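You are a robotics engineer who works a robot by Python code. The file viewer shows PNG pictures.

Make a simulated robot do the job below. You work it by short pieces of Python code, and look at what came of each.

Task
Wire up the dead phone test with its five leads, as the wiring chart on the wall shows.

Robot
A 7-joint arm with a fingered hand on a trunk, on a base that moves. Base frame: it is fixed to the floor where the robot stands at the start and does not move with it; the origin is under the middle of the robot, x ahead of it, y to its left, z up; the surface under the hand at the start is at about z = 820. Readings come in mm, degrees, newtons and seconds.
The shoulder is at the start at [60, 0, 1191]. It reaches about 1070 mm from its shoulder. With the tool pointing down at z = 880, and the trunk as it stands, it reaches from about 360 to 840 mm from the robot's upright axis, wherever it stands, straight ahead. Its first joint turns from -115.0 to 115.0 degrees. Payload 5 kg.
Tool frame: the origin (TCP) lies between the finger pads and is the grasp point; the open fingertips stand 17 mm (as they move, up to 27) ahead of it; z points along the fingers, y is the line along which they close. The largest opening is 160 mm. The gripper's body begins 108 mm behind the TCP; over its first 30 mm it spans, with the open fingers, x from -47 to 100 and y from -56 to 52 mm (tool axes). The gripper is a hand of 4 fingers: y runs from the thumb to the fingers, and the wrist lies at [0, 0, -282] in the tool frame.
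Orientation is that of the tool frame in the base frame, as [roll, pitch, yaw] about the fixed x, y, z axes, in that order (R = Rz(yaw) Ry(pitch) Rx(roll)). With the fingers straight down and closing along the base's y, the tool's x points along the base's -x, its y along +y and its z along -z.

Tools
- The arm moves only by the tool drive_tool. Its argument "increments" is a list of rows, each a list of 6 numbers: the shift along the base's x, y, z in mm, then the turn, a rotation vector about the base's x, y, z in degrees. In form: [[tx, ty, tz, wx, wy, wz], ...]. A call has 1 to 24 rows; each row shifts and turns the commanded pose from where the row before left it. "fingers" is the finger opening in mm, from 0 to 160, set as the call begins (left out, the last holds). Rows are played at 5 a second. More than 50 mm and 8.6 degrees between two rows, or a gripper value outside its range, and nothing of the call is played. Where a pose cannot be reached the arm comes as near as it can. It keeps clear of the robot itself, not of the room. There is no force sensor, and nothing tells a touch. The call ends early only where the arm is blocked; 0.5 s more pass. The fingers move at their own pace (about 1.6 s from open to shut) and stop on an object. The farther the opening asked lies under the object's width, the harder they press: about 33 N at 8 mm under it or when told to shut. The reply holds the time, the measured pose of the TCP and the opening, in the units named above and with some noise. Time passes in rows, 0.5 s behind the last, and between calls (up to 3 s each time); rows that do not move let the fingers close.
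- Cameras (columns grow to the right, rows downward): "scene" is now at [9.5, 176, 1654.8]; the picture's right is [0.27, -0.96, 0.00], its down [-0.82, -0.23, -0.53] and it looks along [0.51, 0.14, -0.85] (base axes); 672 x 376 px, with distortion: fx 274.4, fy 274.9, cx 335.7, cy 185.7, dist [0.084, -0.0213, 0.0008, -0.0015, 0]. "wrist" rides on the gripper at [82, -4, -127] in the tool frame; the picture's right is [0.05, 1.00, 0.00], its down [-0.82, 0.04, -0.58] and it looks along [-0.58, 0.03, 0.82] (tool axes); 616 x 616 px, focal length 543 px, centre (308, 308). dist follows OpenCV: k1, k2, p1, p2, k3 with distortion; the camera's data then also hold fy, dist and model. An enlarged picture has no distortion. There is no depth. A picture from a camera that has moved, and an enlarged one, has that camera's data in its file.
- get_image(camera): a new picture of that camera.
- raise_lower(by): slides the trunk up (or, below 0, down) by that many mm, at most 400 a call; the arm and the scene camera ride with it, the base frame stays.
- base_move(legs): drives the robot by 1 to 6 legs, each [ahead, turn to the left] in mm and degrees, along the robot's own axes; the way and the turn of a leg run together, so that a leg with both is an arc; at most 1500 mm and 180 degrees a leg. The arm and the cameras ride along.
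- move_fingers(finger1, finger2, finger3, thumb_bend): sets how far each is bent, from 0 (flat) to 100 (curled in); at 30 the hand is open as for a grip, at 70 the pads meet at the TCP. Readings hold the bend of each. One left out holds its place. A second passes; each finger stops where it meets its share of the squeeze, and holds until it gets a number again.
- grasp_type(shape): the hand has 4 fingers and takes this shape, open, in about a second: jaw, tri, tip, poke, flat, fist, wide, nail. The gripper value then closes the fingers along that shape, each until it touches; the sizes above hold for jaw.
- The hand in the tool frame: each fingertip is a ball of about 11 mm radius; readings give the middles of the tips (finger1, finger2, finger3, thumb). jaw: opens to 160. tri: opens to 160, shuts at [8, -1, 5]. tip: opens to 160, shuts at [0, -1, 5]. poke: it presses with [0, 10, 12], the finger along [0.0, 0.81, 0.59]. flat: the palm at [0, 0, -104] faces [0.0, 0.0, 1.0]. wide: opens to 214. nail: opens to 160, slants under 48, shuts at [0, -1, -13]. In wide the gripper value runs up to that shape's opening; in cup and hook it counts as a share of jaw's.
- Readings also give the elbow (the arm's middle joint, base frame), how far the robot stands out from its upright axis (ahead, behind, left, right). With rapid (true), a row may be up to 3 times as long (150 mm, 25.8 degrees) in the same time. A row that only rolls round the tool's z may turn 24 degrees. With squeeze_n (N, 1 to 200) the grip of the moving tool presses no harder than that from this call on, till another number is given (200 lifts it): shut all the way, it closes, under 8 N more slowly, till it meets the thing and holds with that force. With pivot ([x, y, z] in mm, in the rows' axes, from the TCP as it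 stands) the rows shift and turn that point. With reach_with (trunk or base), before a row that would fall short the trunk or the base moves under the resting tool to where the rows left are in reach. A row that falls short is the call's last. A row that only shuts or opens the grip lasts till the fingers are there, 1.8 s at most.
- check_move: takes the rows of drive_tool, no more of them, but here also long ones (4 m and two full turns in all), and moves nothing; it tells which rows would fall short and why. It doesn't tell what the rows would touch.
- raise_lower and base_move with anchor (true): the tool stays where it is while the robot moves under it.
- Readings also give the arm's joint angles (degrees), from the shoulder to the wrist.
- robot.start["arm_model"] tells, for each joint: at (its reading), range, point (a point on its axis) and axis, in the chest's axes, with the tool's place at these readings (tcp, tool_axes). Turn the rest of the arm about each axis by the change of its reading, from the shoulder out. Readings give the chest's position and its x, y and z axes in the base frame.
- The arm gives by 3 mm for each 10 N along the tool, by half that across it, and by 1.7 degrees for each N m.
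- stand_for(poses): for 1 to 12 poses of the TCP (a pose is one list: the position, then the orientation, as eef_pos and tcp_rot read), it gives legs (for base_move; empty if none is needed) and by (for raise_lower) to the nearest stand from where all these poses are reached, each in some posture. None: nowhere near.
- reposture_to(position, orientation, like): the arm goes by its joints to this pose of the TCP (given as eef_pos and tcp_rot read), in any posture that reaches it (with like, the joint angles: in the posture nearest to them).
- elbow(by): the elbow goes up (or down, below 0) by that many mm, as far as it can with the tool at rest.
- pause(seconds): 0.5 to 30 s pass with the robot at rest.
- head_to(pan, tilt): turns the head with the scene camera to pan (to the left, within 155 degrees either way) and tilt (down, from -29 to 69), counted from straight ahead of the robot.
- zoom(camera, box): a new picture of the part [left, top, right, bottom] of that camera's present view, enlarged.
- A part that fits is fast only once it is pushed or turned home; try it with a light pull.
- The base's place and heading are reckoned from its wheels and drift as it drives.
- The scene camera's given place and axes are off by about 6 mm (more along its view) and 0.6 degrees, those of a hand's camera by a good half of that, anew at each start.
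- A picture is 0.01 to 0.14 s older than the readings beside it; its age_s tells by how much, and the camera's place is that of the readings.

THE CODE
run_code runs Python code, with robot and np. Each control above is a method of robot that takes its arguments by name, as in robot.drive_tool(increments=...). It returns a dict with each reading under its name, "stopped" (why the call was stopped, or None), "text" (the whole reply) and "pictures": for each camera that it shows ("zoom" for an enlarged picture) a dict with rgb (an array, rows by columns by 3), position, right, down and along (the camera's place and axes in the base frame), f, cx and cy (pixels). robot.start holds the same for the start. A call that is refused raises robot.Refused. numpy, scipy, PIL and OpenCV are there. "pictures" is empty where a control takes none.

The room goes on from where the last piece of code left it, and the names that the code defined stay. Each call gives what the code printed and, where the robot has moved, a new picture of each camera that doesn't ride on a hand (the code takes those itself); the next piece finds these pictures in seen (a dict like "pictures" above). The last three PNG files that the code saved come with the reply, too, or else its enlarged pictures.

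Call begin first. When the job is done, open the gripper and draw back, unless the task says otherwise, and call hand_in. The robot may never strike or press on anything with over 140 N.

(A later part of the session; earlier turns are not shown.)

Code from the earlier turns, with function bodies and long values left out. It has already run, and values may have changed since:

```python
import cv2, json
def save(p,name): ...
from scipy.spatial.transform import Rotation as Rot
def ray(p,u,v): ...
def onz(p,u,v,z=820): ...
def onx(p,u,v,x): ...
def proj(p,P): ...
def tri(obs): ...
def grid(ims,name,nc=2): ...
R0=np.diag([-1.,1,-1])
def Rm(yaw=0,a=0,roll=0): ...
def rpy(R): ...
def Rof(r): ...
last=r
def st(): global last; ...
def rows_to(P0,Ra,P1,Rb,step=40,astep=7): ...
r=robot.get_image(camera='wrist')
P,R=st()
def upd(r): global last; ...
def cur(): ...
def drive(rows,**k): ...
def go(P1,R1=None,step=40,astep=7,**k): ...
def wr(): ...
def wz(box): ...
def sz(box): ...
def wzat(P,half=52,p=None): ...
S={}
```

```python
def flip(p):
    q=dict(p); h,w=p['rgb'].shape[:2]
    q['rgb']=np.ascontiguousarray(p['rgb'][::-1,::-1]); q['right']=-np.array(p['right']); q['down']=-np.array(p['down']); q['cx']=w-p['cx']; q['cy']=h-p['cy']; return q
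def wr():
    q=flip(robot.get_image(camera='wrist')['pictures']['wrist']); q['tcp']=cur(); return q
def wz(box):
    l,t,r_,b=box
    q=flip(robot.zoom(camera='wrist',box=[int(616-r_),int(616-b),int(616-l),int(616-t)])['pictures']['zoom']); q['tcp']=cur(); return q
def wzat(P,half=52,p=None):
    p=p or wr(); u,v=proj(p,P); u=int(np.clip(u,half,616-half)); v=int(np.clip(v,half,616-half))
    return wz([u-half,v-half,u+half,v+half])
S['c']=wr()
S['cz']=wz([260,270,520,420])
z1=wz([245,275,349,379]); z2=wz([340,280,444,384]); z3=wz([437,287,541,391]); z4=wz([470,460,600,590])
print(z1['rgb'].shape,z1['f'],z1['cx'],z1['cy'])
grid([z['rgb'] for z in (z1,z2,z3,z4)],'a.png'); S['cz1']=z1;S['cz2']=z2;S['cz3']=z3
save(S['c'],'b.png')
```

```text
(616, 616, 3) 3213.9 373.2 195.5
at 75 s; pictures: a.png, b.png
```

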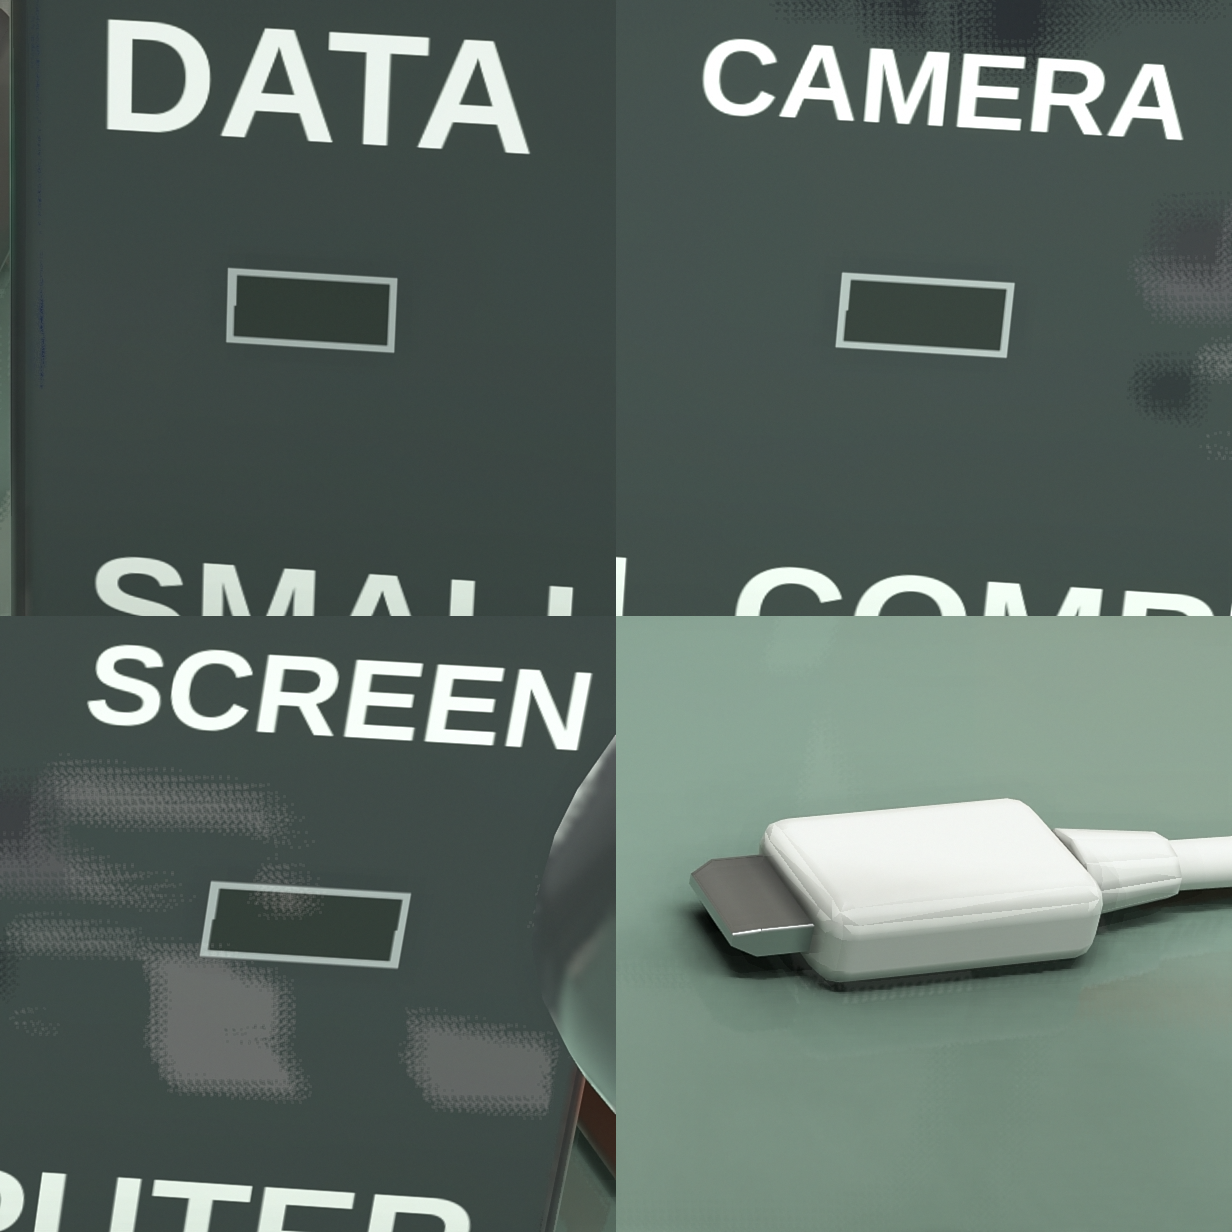

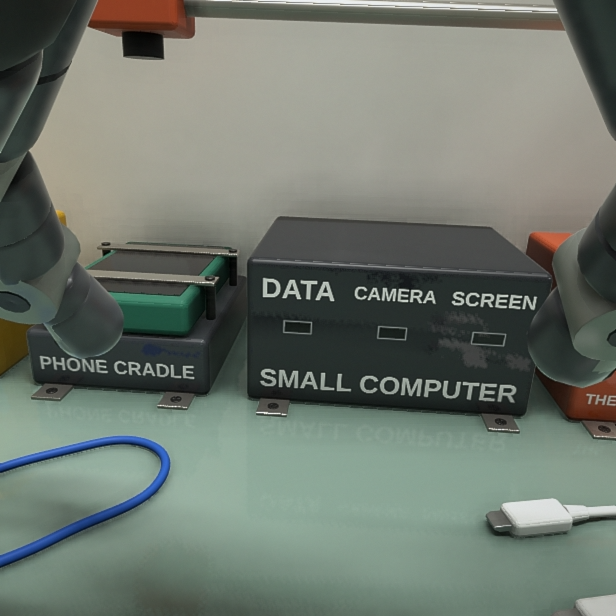

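```python
V={}
for y in [120,-30]:
    go([590,y,915],Rm(0,35)); V[y]=wr()
go([590,280,925],Rm(0,35))
for y in [410,560]:
    go([600,y,915],Rm(0,35)); V[y]=wr()
print(last['joint angles'],last['elbow'])
grid([V[y]['rgb'] for y in (560,410,120,-30)],'a.png')
```

```text
[-54.1, 47.7, -29.9, 101.7, 11.0, 6.7, -66.4] [161.5, 518.2, 1427.2]
at 83 s; pictures: scene, a.png
```

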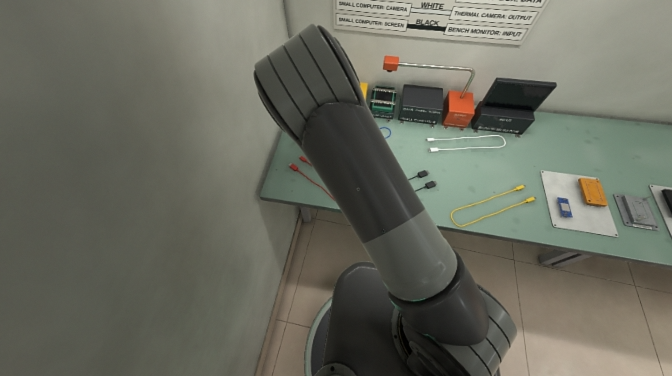

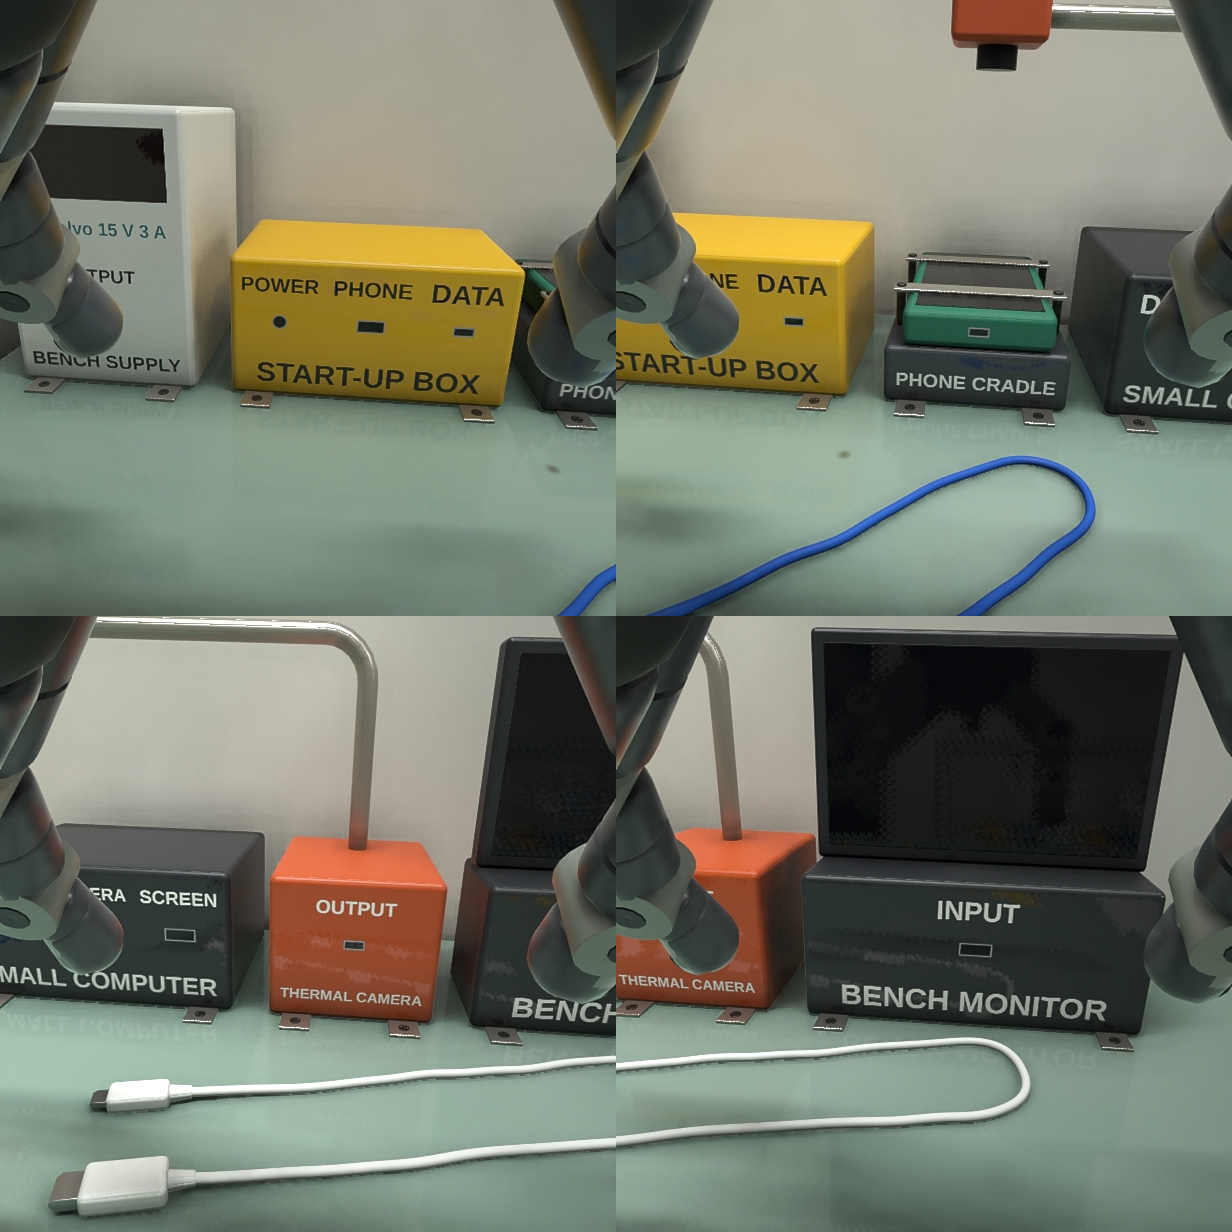

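```python
np.set_printoptions(precision=2,suppress=True,linewidth=150)
V[280]=S['c']
print('su data',tri([(V[560],464,332),(V[410],794-616,321.5)]))
print('screen',tri([(V[280],488,339),(V[120],180,935-616)]))
print('spot',tri([(V[560],552,469),(V[410],844-616,455)]))
print('foot su R',tri([(V[560],479,413),(V[410],814-616,401)]))
print('foot cr L',tri([(V[560],576,419),(V[410],909-616,407),(V[280],51,391)]))
print('foot cr R',tri([(V[410],1039-616,416),(V[280],176,399)]))
print('foot co L',tri([(V[410],1139-616,423),(V[280],273,406)]))
print('foot co R',tri([(V[120],200,1014-616),(V[280],500,422)]))
print('foot th R',tri([(V[120],404,1027-616),(V[-30],736-616,1014-616)]))
print('foot mo L',tri([(V[120],504,1036-616),(V[-30],831-616,1020-616)]))
for n,(k,u,v) in dict(sup=(560,190,387),su=(560,237,391),su2=(560,502,406),cr=(410,886-616,400),co=(280,250,397),co2=(280,525,416),th=(120,272,1012-616),mo=(-30,812-616,1012-616),mo2=(-30,1140-616,1034-616)).items(): print(n,onz(V[k],u,v,820))
```

```text
su data (array([725.22, 482.86, 866.65]), array([0.38, 0.38]))
screen (array([711.74, 192.54, 869.2 ]), array([0.18, 0.18]))
spot (array([675.06, 448.03, 820.39]), array([0.41, 0.41]))
foot su R (array([716.03, 471.77, 824.48]), array([0.55, 0.55]))
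foot cr L (array([716.94, 420.33, 823.71]), array([1.14, 0.06, 1.18]))
foot cr R (array([714.12, 351.18, 824.62]), array([0.84, 0.84]))
foot co L (array([713.07, 299.08, 823.93]), array([0.85, 0.85]))
foot co R (array([705.2 , 182.01, 826.48]), array([0.23, 0.23]))
foot th R (array([703.96,  72.16, 825.13]), array([0.06, 0.06]))
foot mo L (array([701.33,  20.2 , 824.98]), array([0.74, 0.74]))
sup [737.14 632.36 820.  ]
su [734.93 604.54 820.  ]
su2 [731.52 454.46 820.  ]
cr [729.67 434.2  820.  ]
co [730.31 313.61 820.  ]
co2 [724.42 161.74 820.  ]
th [722.42 144.77 820.  ]
mo [719.19  34.83 820.  ]
mo2 [ 712.24 -146.07  820.  ]
at 83 s; pictures: none, as the robot has not moved
```

```python
def camdir(R): return R@np.array([-0.58,0.03,0.82])
T=np.array([722,260,860.])
cal=[]
go([590,300,930],Rm(0,30),fingers=150)
for yaw,a,roll,d in [(0,30,0,130),(25,25,0,140),(-30,25,0,150),(-45,10,0,150),(0,5,0,130),(30,5,0,150),(0,20,20,150),(0,20,-20,150),(0,35,0,200),(-15,40,10,130),(15,40,-10,130),(0,15,0,100)]:
    R=Rm(yaw,a,roll); c=camdir(R); P=T-c/np.linalg.norm(c)*d
    P[2]=max(P[2],925)
    go(P,R); upd(robot.pause(seconds=0.5)); p=wr()
    z=wzat(T,half=154,p=p); cal.append((p,z))
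grid([cv2.resize(z['rgb'],(308,308),interpolation=cv2.INTER_AREA) for p,z in cal],'a.png',4)
print(last['joint angles'])
```

```text
go: off by 3.3 0.2 [637.3 208.7 973.6] 
[19.5, 47.2, 25.8, 89.6, -41.5, 39.8, -81.2]
at 107 s; pictures: scene, a.png
```

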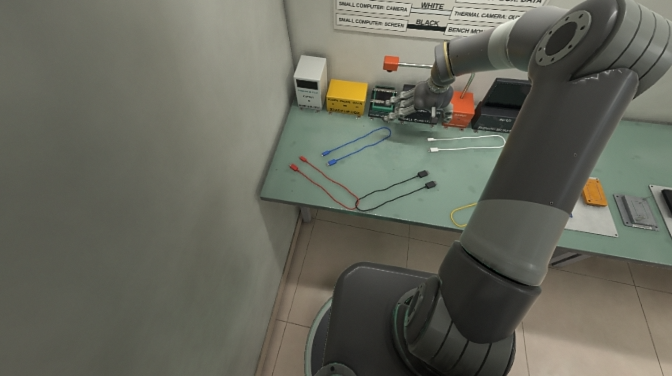

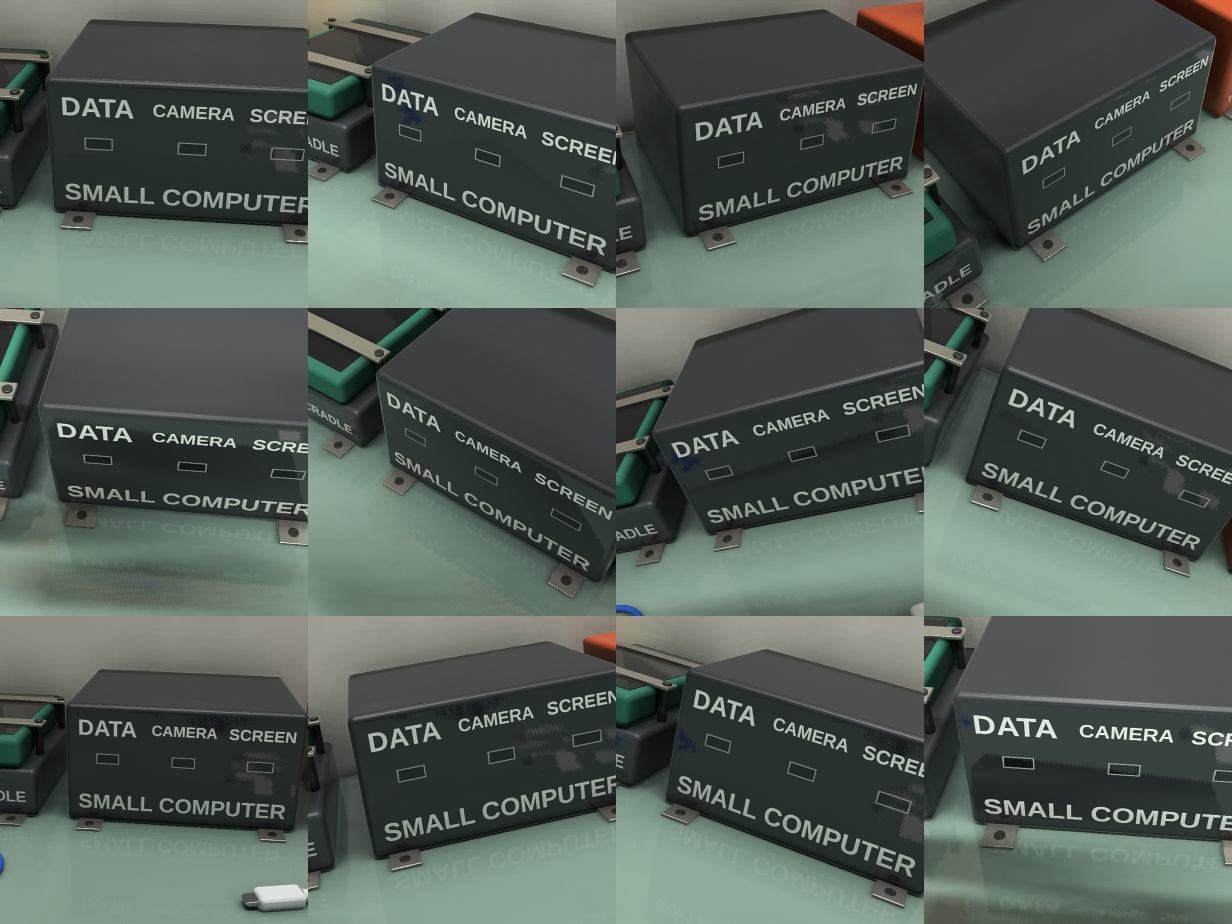

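```python
from scipy.optimize import least_squares
def projN(p,P):
    q=np.asarray(P,float)-np.array(p['position']); z=q@np.array(p['along'])
    return np.stack([p['cx']+p['f']*(q@np.array(p['right']))/z, p['cy']+p['f']*(q@np.array(p['down']))/z],-1)
def rectify(p,O,eu,ev,w,h,s):
    uu,vv=np.meshgrid((np.arange(int(w*s))+.5)/s-w/2,(np.arange(int(h*s))+.5)/s-h/2)
    P=np.array(O)+uu[...,None]*np.array(eu)+vv[...,None]*np.array(ev)
    m=projN(p,P)-0.5
    return cv2.remap(np.asarray(p['rgb']).astype(np.uint8),m[...,0].astype(np.float32),m[...,1].astype(np.float32),cv2.INTER_CUBIC)
def corr(p,c):
    B=np.array([p['right'],p['down'],p['along']],float).T
    q=dict(p); q['position']=np.array(p['position'])+B@c[:3]
    B2=B@Rot.from_rotvec(c[3:6],degrees=True).as_matrix()
    q['right'],q['down'],q['along']=B2.T
    return q
def match_views(views,O,eu,ev,w,h,s=4,ref=0,half=6,search=7,thr=0.8,maxn=40):
    G=[cv2.cvtColor(rectify(v,O,eu,ev,w,h,s),cv2.COLOR_RGB2GRAY).astype(np.float32) for v in views]
    pts=cv2.goodFeaturesToTrack(G[ref],maxn,0.15,6*s)[:,0]
    obs=[];hp=int(half*s);sp=int(search*s);k=0
    for x,y in pts.astype(int):
        if min(x,y)<hp+sp or x>=G[0].shape[1]-hp-sp or y>=G[0].shape[0]-hp-sp: continue
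        t=G[ref][y-hp:y+hp+1,x-hp:x+hp+1]; o=[]
        for i,g in enumerate(G):
            m=cv2.matchTemplate(g[y-hp-sp:y+hp+sp+1,x-hp-sp:x+hp+sp+1],t,cv2.TM_CCOEFF_NORMED)
            _,mx,_,(a,b)=cv2.minMaxLoc(m)
            if mx<thr or a in(0,2*sp) or b in (0,2*sp): continue
            da=.5*(m[b,a-1]-m[b,a+1])/(m[b,a-1]-2*mx+m[b,a+1]); db=.5*(m[b-1,a]-m[b+1,a])/(m[b-1,a]-2*mx+m[b+1,a])
            P=np.array(O)+((x+a-sp+da+.5)/s-w/2)*np.array(eu)+((y+b-sp+db+.5)/s-h/2)*np.array(ev)
            o.append((i,*projN(views[i],P)))
        if len(o)>=max(2,len(views)//2): obs.append(o)
    return obs,G
views=[z for p,z in cal]
obs,G=match_views(views,[718,243,862],[0.03,-1,0],[0,0,-1],180,100,ref=8,half=7,search=8,thr=0.75)
print(len(obs),[len(o) for o in obs])
def resid(c,ret=False):
    vs=[corr(v,c) for v in views]; res=[];Xs=[];idx=[]
    for o in obs:
        X,_=tri([(vs[i],u,v) for i,u,v in o]); Xs.append(X)
        for i,u,v in o:
            res.append((projN(vs[i],X)-[u,v])*np.linalg.norm(X-vs[i]['position'])/vs[i]['f']); idx.append(i)
    res=np.array(res)
    return (res,np.array(Xs),np.array(idx)) if ret else res.ravel()
print('before',resid(np.zeros(6)).std())
sol=least_squares(resid,np.zeros(6),loss='soft_l1',f_scale=0.3); print(sol.x,resid(sol.x).std())
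res,Xs,idx=resid(sol.x,True)
for i in range(len(views)): print(i,(idx==i).sum(),np.median(res[idx==i],0),res[idx==i].std(0))
A=np.c_[np.ones(len(Xs)),Xs[:,1]-243,Xs[:,2]-862]; co=np.linalg.lstsq(A,Xs[:,0],rcond=None)[0]; print('plane',co[0],np.degrees(co[1:]),(A@co-Xs[:,0]).std())
```

```text
32 [11, 12, 12, 11, 11, 11, 10, 11, 9, 12, 11, 11, 11, 7, 12, 11, 9, 12, 10, 12, 11, 11, 12, 10, 11, 11, 11, 11, 11, 7, 11, 11]
before 1.1299206563186426
[-9.9   1.54  2.26 -0.51  1.34 -0.51] 0.6220022906827314
0 32 [0.32 0.16] [1.06 0.09]
1 32 [ 0.4  -0.68] [0.3  0.12]
2 25 [-0.57  0.15] [0.73 0.28]
3 7 [-1.03  0.51] [0.18 0.29]
4 30 [ 0.63 -0.15] [0.2  0.18]
5 32 [-1.22 -0.25] [0.24 0.18]
6 31 [-0.24 -1.  ] [0.15 0.1 ]
7 32 [-0.22  0.07] [0.49 0.15]
8 32 [0.37 0.52] [0.31 0.15]
9 32 [0.12 0.13] [0.32 0.13]
10 31 [ 0.25 -0.09] [0.14 0.14]
11 28 [-0.06  0.98] [0.14 0.07]
plane 712.2490999519954 [ 1.78 -0.35] 0.32782292909768584
at 107 s; pictures: none, as the robot has not moved
```

```python
np.set_printoptions(precision=4,suppress=True,linewidth=150)
for i in range(5):
    upd(robot.pause(seconds=0.5)); p=wr(); P,R=cur()
    print(p['position'],p['along'],p['right'],P,last['tcp_rot'], R.T@(p['position']-P))
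np.set_printoptions(precision=2,suppress=True,linewidth=150)
for p,z in cal:
    P,R=p['tcp']; print(R.T@(p['position']-P), R.T@p['along']*100, R.T@p['right']*100, z['position']-p['position'],z['f'])
oi=np.array([(k,i) for k,o in enumerate(obs) for i,u,v in o]); ouv=np.array([(u,v) for o in obs for i,u,v in o])
nv=len(views)
def res2(x,ret=False):
    c=x[:6]; d=x[6:6+6*nv].reshape(nv,6); X=x[6+6*nv:].reshape(-1,3); out=np.zeros_like(ouv)
    for i in range(nv):
        v=corr(corr(views[i],c),d[i]); m=oi[:,1]==i
        out[m]=projN(v,X[oi[m,0]])-ouv[m]
    if ret: return out,c,d,X
    return np.r_[out.ravel()/0.4,(d[:,:3]/0.6).ravel(),(d[:,3:]/0.1).ravel(),c[:3]/4,c[3:]/0.4]
x0=np.r_[np.zeros(6+6*nv),Xs.ravel()]
sol2=least_squares(res2,x0,loss='soft_l1',f_scale=2)
out,c,d,X=res2(sol2.x,True); print('px',out.std(),'c',c);print(d)
A=np.c_[np.ones(len(X)),X[:,1]-243,X[:,2]-862]; co=np.linalg.lstsq(A,X[:,0],rcond=None)[0]; print('plane',co[0],np.degrees(co[1:]),(A@co-X[:,0]).std())
```

```text
[ 531.4  250.1 1026.9] [ 0.7712  0.0341 -0.6357] [ 0.0516 -0.9986  0.0092] [642.7 257.5 924.3] [179.7, 15.2, -179.9] [  80.518    -6.5344 -128.2317]
[ 531.4  250.1 1026.9] [ 0.7712  0.0341 -0.6357] [ 0.0517 -0.9986  0.0092] [642.6 257.5 924.3] [179.7, 15.2, -179.9] [  80.4215   -6.5347 -128.2054]
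[ 531.4  250.1 1026.9] [ 0.7712  0.0341 -0.6357] [ 0.0516 -0.9986  0.0092] [642.6 257.5 924.3] [179.7, 15.2, -179.9] [  80.4215   -6.5347 -128.2054]
[ 531.4  250.1 1026.9] [ 0.7712  0.0341 -0.6357] [ 0.0516 -0.9986  0.0092] [642.6 257.5 924.3] [179.7, 15.2, -179.9] [  80.4215   -6.5347 -128.2054]
[ 531.4  250.1 1026.9] [ 0.7712  0.0341 -0.6357] [ 0.0516 -0.9986  0.0092] [642.6 257.5 924.3] [179.7, 15.2, -179.9] [  80.4215   -6.5347 -128.2054]
[  81.69   -4.11 -127.79] [-57.5    3.06  81.76] [ -5.21 -99.86   0.07] [0. 0. 0.] 1085.2
[  84.14   -4.54 -128.18] [-57.52   2.77  81.75] [ -4.94 -99.88  -0.09] [0. 0. 0.] 1085.2
[  81.75   -6.3  -128.46] [-57.73   3.22  81.58] [ -5.43 -99.85   0.11] [0. 0. 0.] 1085.2
[  81.67   -5.61 -128.04] [-57.68   2.8   81.64] [ -5.24 -99.86  -0.28] [0. 0. 0.] 1085.2
[  83.41   -4.27 -128.67] [-57.59   3.1   81.7 ] [ -5.39 -99.85  -0.01] [0. 0. 0.] 1085.2
[  81.69   -7.51 -127.87] [-57.74   3.14  81.59] [ -5.4  -99.85   0.03] [0. 0. 0.] 1085.2
[  82.63   -5.24 -127.56] [-57.74   2.97  81.59] [ -5.15 -99.87  -0.01] [0. 0. 0.] 1085.2
[  82.71   -4.48 -127.46] [-57.49   2.77  81.77] [ -4.97 -99.87  -0.1 ] [0. 0. 0.] 1085.2
[  82.99   -4.45 -128.51] [-57.67   3.08  81.64] [ -5.45 -99.85  -0.07] [0. 0. 0.] 1085.2
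[  82.06   -3.8  -126.89] [-57.64   2.68  81.67] [ -5.19 -99.86  -0.38] [0. 0. 0.] 1085.2
[  84.28   -4.55 -127.94] [-57.81   3.14  81.54] [ -5.28 -99.87   0.09] [0. 0. 0.] 1085.2
[  80.52   -6.53 -128.23] [-57.74   2.86  81.6 ] [ -5.05 -99.87  -0.08] [0. 0. 0.] 1085.2
px 1.264966085556191 c [-4.37  3.   -1.65 -0.2   0.14 -0.03]
[[ 0.05  0.29 -0.63  0.05  0.04 -0.03]
 [ 0.36 -0.58 -0.22  0.02 -0.05 -0.11]
 [-0.3   0.29 -0.09  0.02  0.05  0.02]
 [-0.62  0.33 -0.03 -0.05 -0.08  0.  ]
 [ 0.49  0.1   0.47  0.03 -0.02  0.02]
 [-0.82  0.01 -0.12  0.03 -0.1   0.02]
 [-0.22 -0.73 -0.02  0.02  0.02 -0.09]
 [ 0.26 -0.11  0.93 -0.05 -0.01 -0.01]
 [ 0.76  0.42  0.47 -0.06  0.15  0.1 ]
 [ 0.22 -0.31 -0.81  0.01  0.05  0.06]
 [ 0.26 -0.32  0.05  0.03  0.04 -0.01]
 [-0.64  0.6  -0.   -0.06 -0.07  0.01]]
plane 711.5307882509904 [ 1.97 -0.1 ] 0.10030230944035994
at 110 s; pictures: scene
```

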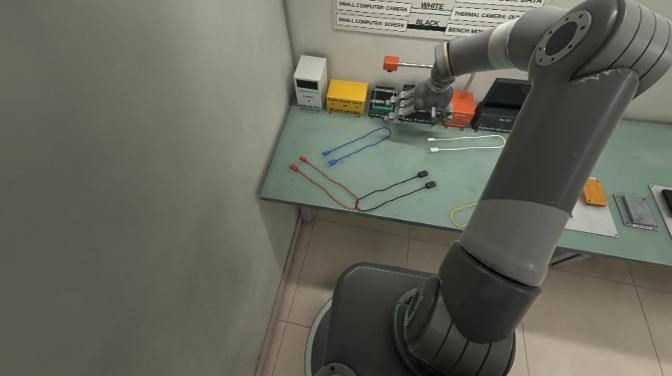

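```python
m=np.linalg.norm(out,axis=1)<1.0; print(m.mean(), np.median(np.abs(out)))
oi=oi[m]; ouv=ouv[m]
obs=[[(i,*uv) for (k2,i),uv in zip(oi,ouv) if k2==k] for k in range(len(obs))]
print([len(o) for o in obs])
views_cam=list(views)
Bm=np.mean([p['tcp'][1].T@np.array([p['right'],p['down'],p['along']]).T for p,z in cal],0); Bm=Rot.from_matrix(Bm).as_matrix()
tm=np.mean([p['tcp'][1].T@(p['position']-p['tcp'][0]) for p,z in cal],0); print(tm,Bm)
def fromtcp(p):
    q=dict(p); P,R=p['tcp']; q['position']=P+R@tm; q['right'],q['down'],q['along']=(R@Bm).T; return q
views_tcp=[fromtcp(v) for v in views_cam]
for nm,vv in (('cam',views_cam),('tcp',views_tcp)):
    views=vv
    sol=least_squares(resid,np.zeros(6),loss='soft_l1',f_scale=0.3); print(nm,sol.x,resid(np.zeros(6)).std(),resid(sol.x).std())
    sol2=least_squares(res2,x0,loss='soft_l1',f_scale=2)
    out,c,d,X=res2(sol2.x,True); print('px',out.std(),'c',c,d.std(0),sol2.cost)
    A=np.c_[np.ones(len(X)),X[:,1]-243,X[:,2]-862]; co=np.linalg.lstsq(A,X[:,0],rcond=None)[0]; print('plane',co[0],np.degrees(co[1:]),(A@co-X[:,0]).std())
```

```text
0.9941860465116279 0.05367474502429559
[11, 12, 12, 11, 11, 11, 10, 11, 9, 12, 11, 11, 11, 6, 12, 11, 9, 12, 10, 12, 11, 11, 12, 10, 11, 10, 11, 11, 11, 7, 11, 11]
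[  82.46   -5.12 -127.97] [[-0.05  0.82 -0.58]
 [-1.   -0.04  0.03]
 [-0.    0.58  0.82]]
cam [-9.92  1.38  2.42 -0.54  1.34 -0.52] 1.10168209709205 0.5450116131916773
px 0.10394628182802897 c [-4.33  2.88 -1.6  -0.23  0.12 -0.03] [0.48 0.38 0.44 0.04 0.06 0.05] 36.97387312930558
plane 711.5886644140467 [ 2.   -0.07] 0.10137204413230819
tcp [-7.57 -1.38 -4.71 -0.97  0.46  0.95] 1.210961864475206 0.6167363779815251
px 0.10808137873077348 c [-4.42  2.59 -1.65 -0.15  0.03 -0.07] [0.47 0.44 0.51 0.06 0.05 0.04] 40.18281178674406
plane 711.2204012289612 [ 1.99 -0.17] 0.09986659627418742
at 110 s; pictures: none, as the robot has not moved
```

```python
CC=np.array([-4.35,2.85,-1.6,-0.22,0.11,-0.03])
def wr():
    q=corr(flip(robot.get_image(camera='wrist')['pictures']['wrist']),CC); q['tcp']=cur(); return q
def wz(box):
    l,t,r_,b=box
    q=corr(flip(robot.zoom(camera='wrist',box=[int(616-r_),int(616-b),int(616-l),int(616-t)])['pictures']['zoom']),CC); q['tcp']=cur(); return q
V={k:corr(v,CC) for k,v in V.items()}
calv=[corr(v,CC) for v in views_cam]
print(onz(V[120],137,1095-616,826),onz(V[120],122,1184-616,828))
wC=onz(V[120],137,1095-616,826); wA=onz(V[120],122,1184-616,828)
W=[]
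for yaw,a,P in [(0,-15,[600,185,885]),(0,35,[530,185,880]),(-70,20,[590,240,875])]:
    go(cur()[0]+[0,0,15]); go(P,Rm(yaw,a)); p=wr(); W.append((p,wzat(wC,70,p),wzat(wA,70,p)))
grid([W[i][j]['rgb'] for j in (1,2) for i in range(3)],'a.png',3)
```

```text
[628.13 194.29 826.  ] [580.54 182.66 828.  ]
go: off by 3.6 0.0 [645.3 255.2 939.1] 
go: off by 9.0 3.1 [585.9 246.5 879.6] 60.0, -170.0]
trunk travel left (down, up): [-800.0, 190.0]
robot x, y, heading: [-101.8, 283.4, -0.8]
stands out: [822.0, 302.0, 345.0, 345.0]
chest position: [-102.3, 286.2, 1192.1]
chest axes: [[0.9998, -0.0188, 0.002], [0.0188, 0.9998, -0.0007], [-0.002, 0.0007, 1.0]]
head pan, tilt: [9.9, 60.0]
at 118 s; pictures: scene, a.png
```

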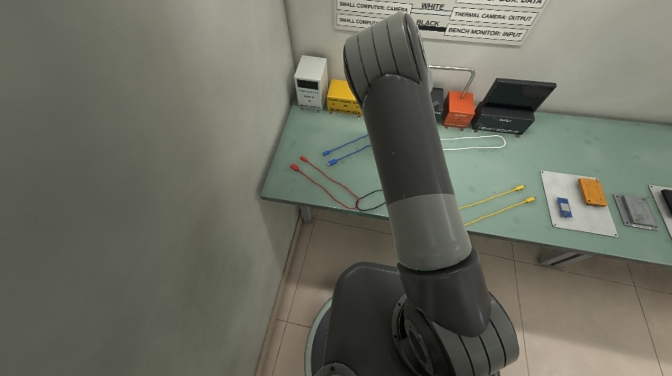

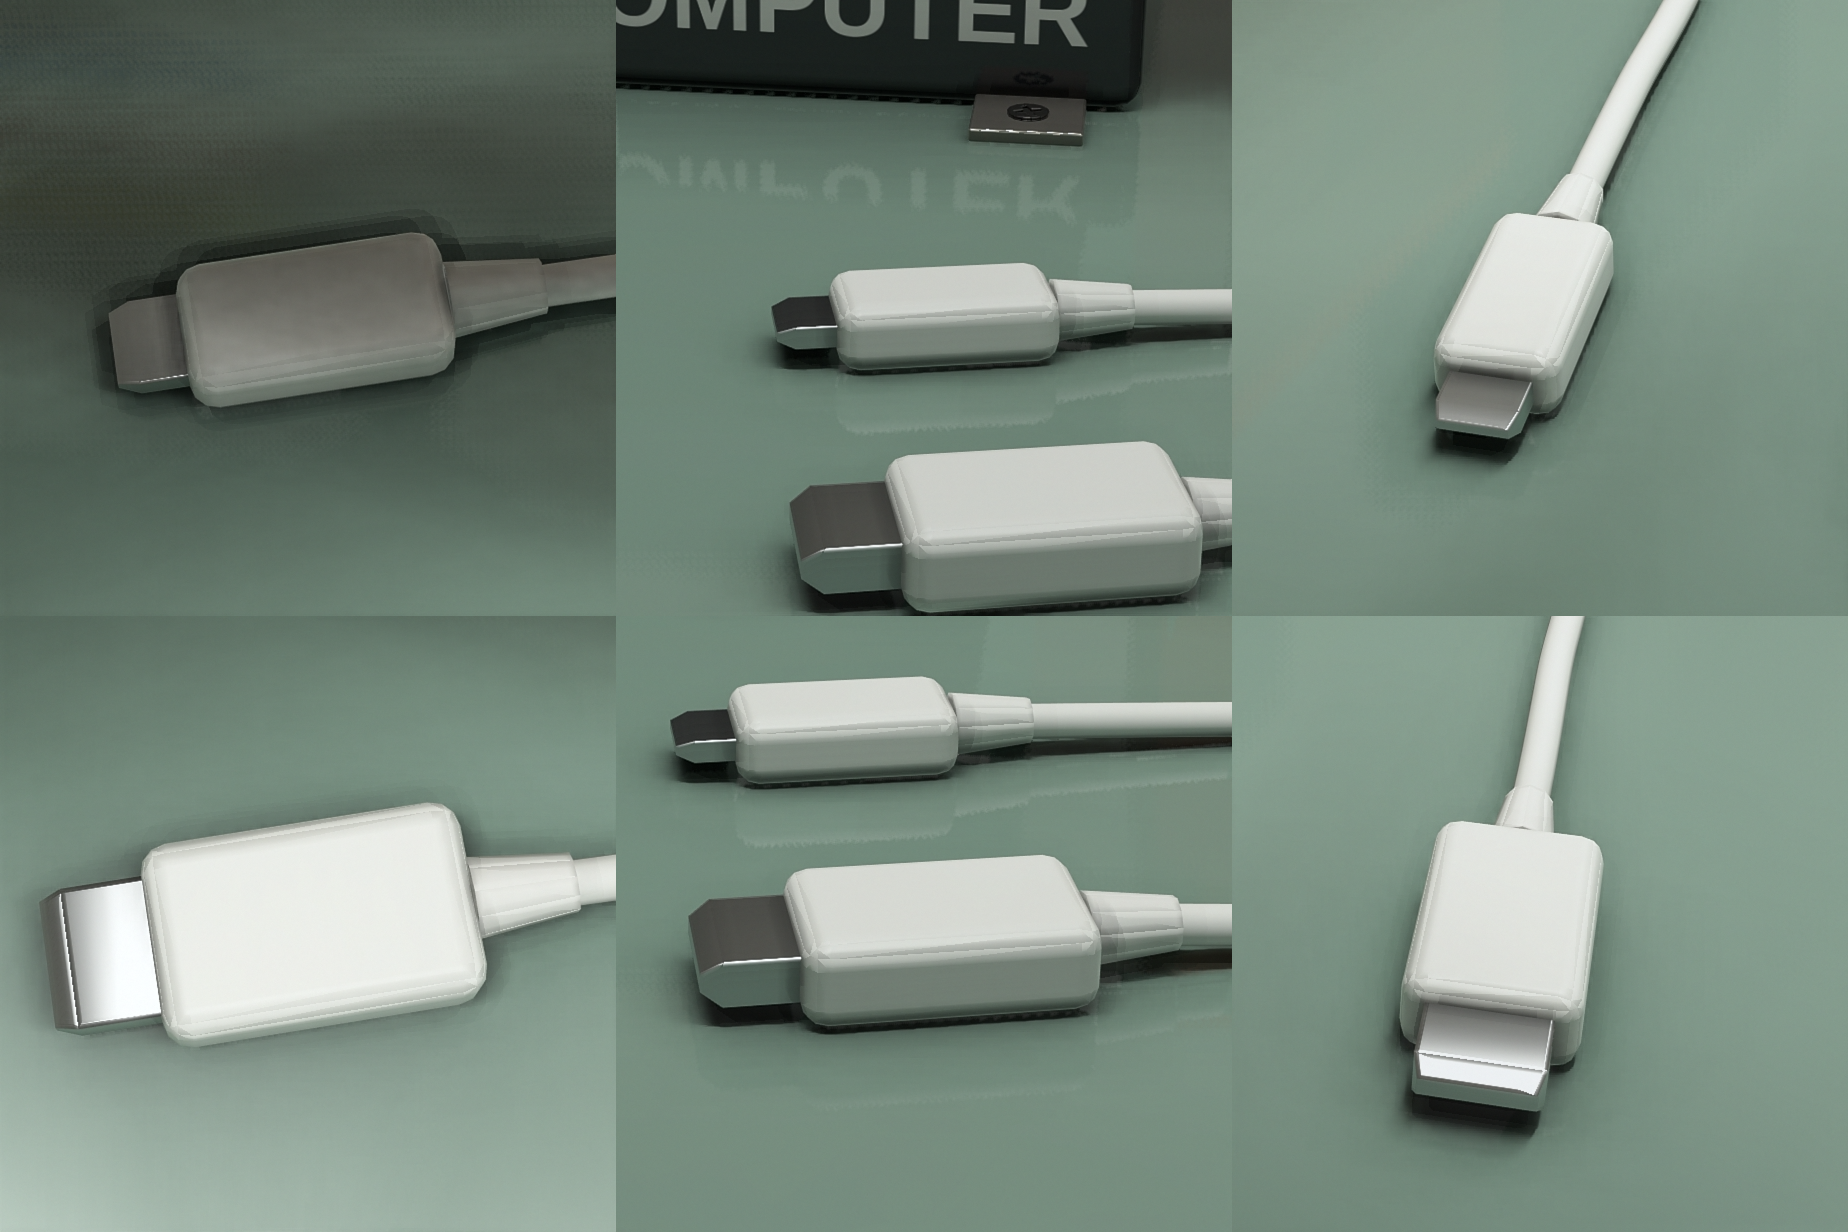

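```python
print(last['joint angles']); upd(robot.pause(seconds=0.5)); print(last['eef_pos'],last['tcp_rot'],rpy(Rm(-70,20)))
C=[W[i][1] for i in range(3)]; A_=[W[i][2] for i in range(3)]
print('C shoulder near',tri([(C[0],140,383),(C[1],177,330),(C[2],285,412)]))
print('C shoulder far',tri([(C[0],126,299),(C[1],173,298),(C[2],204,398)]))
print('C root near',tri([(C[0],188,376),(C[1],220,327),(C[2],299,381)]))
print('A shoulder near',tri([(A_[0],78,1026-616),(A_[1],724-616,963-616),(A_[2],1547-1232,1071-616)]))
print('A shoulder far',tri([(A_[0],61,891-616),(A_[1],711-616,899-616),(A_[2],1415-1232,1052-616)]))
print('A root near',tri([(A_[0],160,1013-616),(A_[1],801-616,958-616),(A_[2],1552-1232,1021-616)]))
ims=[]
for v,c in ((C[0],wC),(A_[0],wA)):
    ims.append(rectify(v,[c[0],c[1],828],[0,-1,0],[-1,0,0],60,36,10))
for v,c,xx in ((C[1],wC,-6),(A_[1],wA,-8)):
    ims.append(rectify(v,[c[0]+xx,c[1],828],[0.14,-0.99,0],[0,0,-1],60,36,10))
grid(ims,'a.png'); print(wC,wA)
```

```text
[-31.7, 53.5, -35.5, 94.7, 6.1, 37.0, -35.2]
[587.2, 246.4, 878.9] [178.0, 20.8, 112.1] [180.  20. 110.]
C shoulder near (array([621.8 , 209.28, 825.91]), array([1.47, 0.64, 1.36]))
C shoulder far (array([629.74, 210.87, 826.12]), array([1.41, 0.92, 1.2 ]))
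C root near (array([622.63, 204.8 , 826.06]), array([1.51, 0.77, 1.37]))
A shoulder near (array([572.82, 201.37, 827.53]), array([1.5 , 0.84, 1.28]))
A shoulder far (array([584.2 , 203.71, 827.52]), array([1.63, 0.91, 1.41]))
A root near (array([574.33, 194.6 , 827.47]), array([1.59, 0.84, 1.39]))
[628.13 194.29 826.  ] [580.54 182.66 828.  ]
at 118 s; pictures: scene, a.png
```

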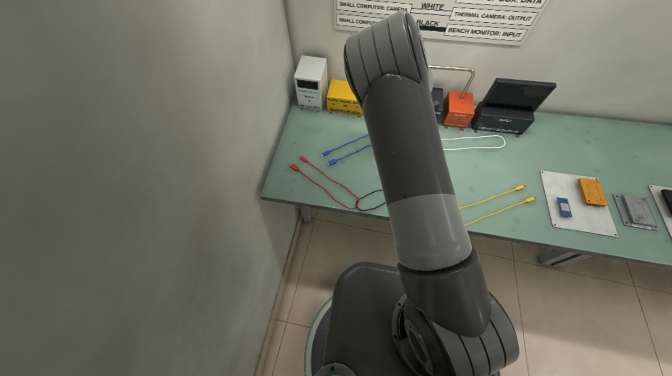

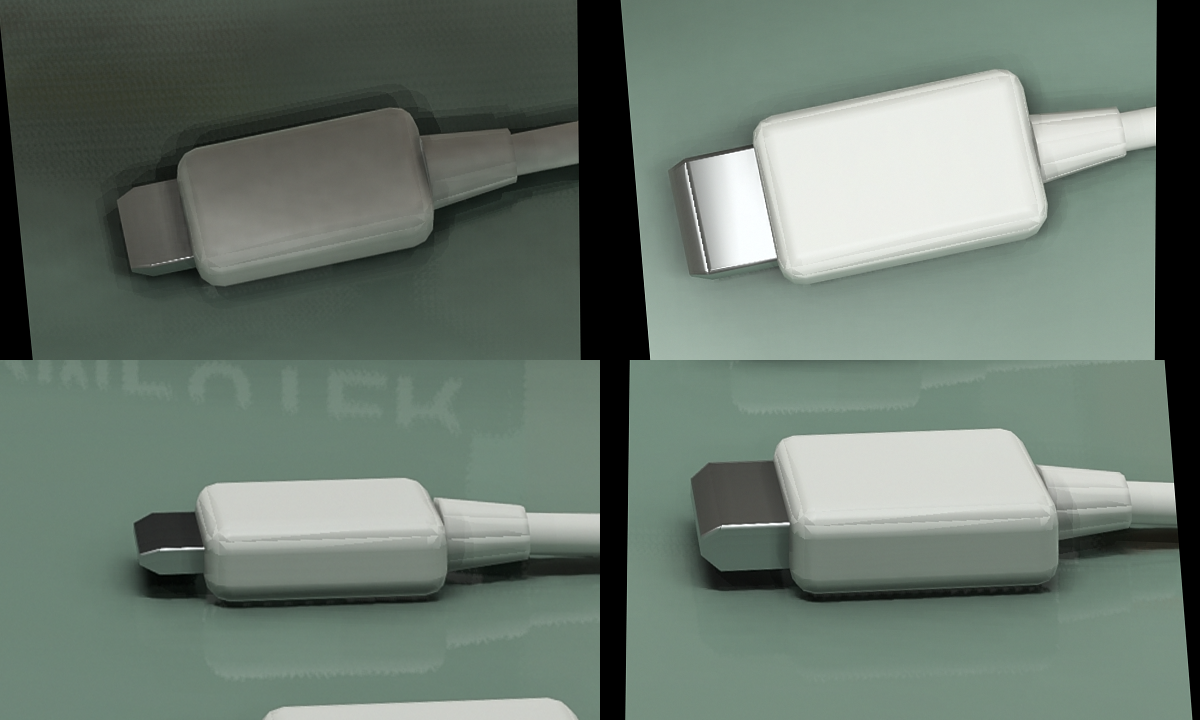

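```python
P,R=cur(); print([ (P+R@np.array(t)).round(1).tolist() for t in last['fingertips']],last['bend'])
drive([[-20,0,0,0,0,0],[-20,0,20,0,0,0]])
P,R=cur(); print(P,last['tcp_rot'],last['bend'])
# bench frame: origin on the computer's face at y=243, turned -2 deg
YAW=-2.0
Rb=Rot.from_euler('z',YAW,degrees=True).as_matrix(); Ob=np.array([711.6,243,0])
def tob(P): return (np.asarray(P,float)-Ob)@Rb
def frb(p): return np.asarray(p,float)@Rb.T+Ob
print('su data',tob(tri([(V[560],464,332),(V[410],794-616,321.5)])[0]))
print('screen',tob(tri([(V[280],488,339),(V[120],180,935-616)])[0]))
print('spot',tri([(V[560],552,469),(V[410],844-616,455)]))
print('foot su R',tob(tri([(V[560],479,413),(V[410],814-616,401)])[0]))
print('foot cr L',tob(tri([(V[560],576,419),(V[410],909-616,407),(V[280],51,391)])[0]))
print('foot co R',tob(tri([(V[120],200,1014-616),(V[280],500,422)])[0]))
print('foot th R',tob(tri([(V[120],404,1027-616),(V[-30],736-616,1014-616)])[0]))
print('foot mo L',tob(tri([(V[120],504,1036-616),(V[-30],831-616,1020-616)])[0]))
def onface(p,u,v,d=0):
    o,dd=ray(p,u,v); o=tob(o); dd=dd@Rb; return o+dd*(d-o[0])/dd[0]
for n,(k,u,v) in dict(sup_bl=(560,30,378),sup_br=(560,192,387),sup_tr=(560,180,113),su_bl=(560,235,391),su_tl=(560,232,257),su_tr=(560,522,268),pow=(560,279.5,322),phone=(560,370.5,327),sdata=(560,464,332),cr_bl=(410,886-616,400),cr_tr=(410,1068-616,352),cr=(410,978.5-616,332),co_bl=(280,250,397),co_tl=(280,248,259),co_br=(280,525,416),data=(280,297.5,327),cam=(280,392.5,333),scr=(280,488,339),th_bl=(120,272,1012-616),th_tr=(120,446,884-616),th=(120,353.5,945-616),mo_bl=(-30,812-616,1012-616),mo_tr=(-30,1163-616,893-616),mo=(-30,975-616,950-616)).items(): print(n,onface(V[k],u,v))
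```

```text
[[687.3, 324.5, 884.3], [667.1, 278.1, 875.2], [706.1, 268.7, 902.6], [505.9, 211.0, 871.9]] [2.0, 32.0, 5.0, 32.0]
[553.1 241.3 894.2] [-179.7, 20.1, 110.5] [2.0, 32.0, 1.0, 32.0]
su data [  2.08 243.62 863.4 ]
screen [ -1.2  -46.98 865.93]
spot (array([671.73, 451.6 , 817.41]), array([0.4, 0.4]))
foot su R [ -6.92 232.16 821.28]
foot cr L [ -4.15 180.73 820.46]
foot co R [ -7.57 -57.79 823.25]
foot th R [  -4.91 -167.62  821.84]
foot mo L [  -5.91 -219.64  821.83]
sup_bl [  0.   484.03 820.8 ]
sup_br [  0.   389.55 821.58]
sup_tr [  0.   388.64 966.66]
su_bl [  0.   365.1  820.76]
su_tl [  0.   365.27 898.07]
su_tr [  0.   220.35 899.53]
pow [  0.   340.47 863.79]
phone [  0.   292.43 863.79]
sdata [  0.   244.08 863.87]
cr_bl [  0.   193.97 821.38]
cr_tr [  0.    99.9  856.39]
cr [  0.   146.3  864.65]
co_bl [  0.    72.4  823.98]
co_tl [  0.    73.48 900.14]
co_br [  0.   -72.55 823.72]
data [  0.    48.11 865.97]
cam [  0.     0.09 865.83]
scr [  0.   -47.31 865.71]
th_bl [  0.   -95.94 822.81]
th_tr [   0.   -181.53  900.17]
th [   0.   -138.22  865.17]
mo_bl [   0.   -207.89  823.33]
mo_tr [   0.  -379.7  899.4]
mo [   0.   -293.23  864.9 ]
at 119 s; pictures: scene
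```

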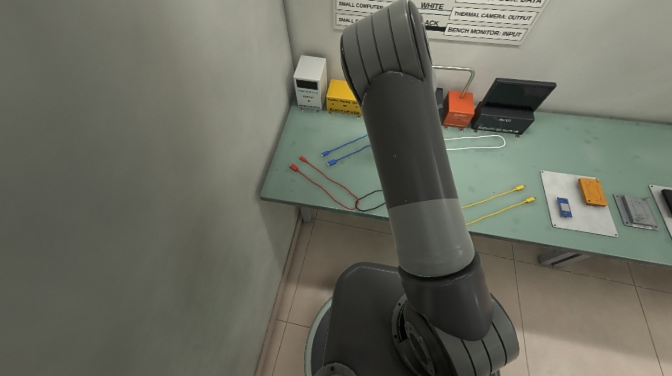

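```python
# hand model (tool frame spheres) and obstacle boxes (bench frame)
def seg(a,b,r,n=5): return [(*(np.array(a)+(np.array(b)-np.array(a))*t),r) for t in np.linspace(0,1,n)]
def handpts(tips=None):
    tips=tips or last['fingertips']; pts=[]
    for i,t in enumerate(tips):
        t=np.array(t); 
        if i<3:
            b=np.array([t[0],38,-112]); 
            if t[1]>100: mid=(t+b)/2+np.array([0,6,-5])
            elif t[2]<-30: mid=np.array([t[0],45,-50]); pts+=seg([t[0],10,-40],t,11,3)
            else: mid=np.array([t[0],max(62,t[1]+5),-50])
        else: b=np.array([0,-40,-112]); mid=np.array([0,min(-65,t[1]-5),-55])
        pts+=seg(t,mid,12)+seg(mid,b,13); pts.append((*t,11))
    for x in (-30,30):
        for y in (-38,34):
            for z in (-125,-160): pts.append((x,y,z,20))
    pts+=[(88,-4,-122,16),(80,-4,-140,18),(0,0,-220,45),(0,0,-282,55)]
    return np.array(pts)
BOX=dict(supply=([0,388,820],[110,486,967]),startup=([0,220,820],[90,366,900]),cradle=([0,99,820],[110,195,886]),comp=([0,-74,820],[95,74,900]),therm=([0,-182,820],[90,-95,900]),mon=([0,-380,820],[90,-207,900]),screen=([25,-385,900],[90,-203,1045]),post=([35,-148,900],[60,-128,1040]),arm=([35,-148,1010],[60,150,1040]),head=([20,120,990],[75,175,1050]),back=([115,-2000,0],[300,2000,2000]),left=([-2000,540,0],[300,900,2000]),table=([-415,-2000,700],[115,540,820]))
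def clear(P,R,tips=None,skip=()):
    h=handpts(tips); Q=tob(np.array(P)+h[:,:3]@R.T); best=(1e9,None,None)
    for n,(lo,hi) in BOX.items():
        if n in skip: continue
        d=np.linalg.norm(np.maximum(0,np.maximum(np.array(lo)-Q,Q-np.array(hi))),axis=1)-h[:,3]
        if d.min()<best[0]: best=(round(d.min(),1),n,h[d.argmin(),:3].round(0).tolist())
    return best
def go(P1,R1=None,step=40,astep=7,margin=8,skip=(),**k):
    P0,Ra=cur(); P1=np.array(P1,float)
    if R1 is None: R1=Ra
    w=Rot.from_matrix(R1@Ra.T).as_rotvec(); c0=clear(P0,Ra,skip=skip)[0]
    for t in np.linspace(0.1,1,10):
        c=clear(P0+(P1-P0)*t,Rot.from_rotvec(w*t).as_matrix()@Ra,skip=skip)
        if c[0]<min(margin,c0-0.5): raise Exception(f'too close {c} at {t}')
    r=drive(rows_to(P0,Ra,P1,R1,step,astep),**k)
    P,R=cur(); e=np.linalg.norm(P-P1); ea=np.degrees(Rot.from_matrix(R@R1.T).magnitude())
    if e>4 or ea>1.5: print('go: off by',round(e,1),round(ea,1),P,last['joint angles'])
    return r
go([500,280,1000]); go([430,330,1150],Rm(0,0))
upd(robot.grasp_type(shape='nail')); drive([[0]*6],fingers=24)
go([430,330,1330],Rm(0,20)); print(last['eef_pos'],last['joint angles'],last['elbow'])
upd(robot.head_to(pan=-10,tilt=35))
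```

```text
[429.7, 330.6, 1330.8] [-40.8, -10.2, -27.8, 102.3, -32.1, 79.5, -98.8] [-54.0, 248.8, 1575.2]
at 130 s; pictures: scene
```

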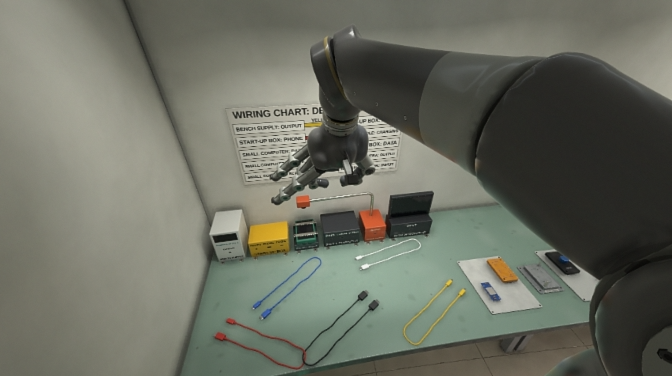

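```python
go([400,335,1280],Rm(-14,-36))
s=robot.get_image(camera='scene')['pictures']['scene']; P,R=cur()
print(R.T@(s['position']-P)); u,v=proj(s,P+R@[0,0,-25]); print(u,v)
ims=[];ims2=[];tipsrec=[]
for sh,w in (('nail',24),('nail',12),('tip',24),('tip',12)):
    if last['shape']!=sh: upd(robot.grasp_type(shape=sh))
    drive([[0]*6],fingers=w); print(sh,last['width'],last['fingertips'],last['bend'])
    z=sz([u-45,v-25,u+45,v+25]); ims.append(rectify(z,P+R@[0,0,-25],-R[:,1],R[:,2],150,90,5))
    ims2.append(wz([230,260,410,400])['rgb'])
for im in ims:
    for k in range(-70,71,10): cv2.line(im,(375+5*k,0),(375+5*k,8),(255,0,0),1)
    for k in range(-60,21,10): cv2.line(im,(0,350+5*k),(750 if k==0 else 12,350+5*k),(255,0,0),1)
grid(ims,'a.png');grid(ims2,'b.png')
```

```text
[623.22 -22.43 -54.83]
336.3787621336766 202.37890726429077
nail 24.7 [[29.5, 124.6, -15.1], [-0.3, 23.4, -11.8], [-29.9, 125.0, -14.8], [-0.3, -25.0, -14.2]] [1.0, 70.0, 1.0, 54.0]
nail 12.2 [[30.2, 120.7, -11.8], [1.2, 16.2, -12.1], [-30.1, 123.6, -15.3], [0.0, -18.9, -14.3]] [3.0, 72.0, 2.0, 57.0]
tip 25.2 [[30.4, 124.2, -14.6], [-0.3, 18.4, 5.5], [-29.8, 120.8, -11.6], [-0.4, -25.6, 2.8]] [2.0, 66.0, 4.0, 63.0]
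tip 11.1 [[30.1, 115.6, -8.2], [0.1, 5.6, 1.8], [-29.7, 116.0, -6.7], [0.0, -14.4, 1.0]] [7.0, 73.0, 8.0, 67.0]
at 139 s; pictures: scene, a.png, b.png
```

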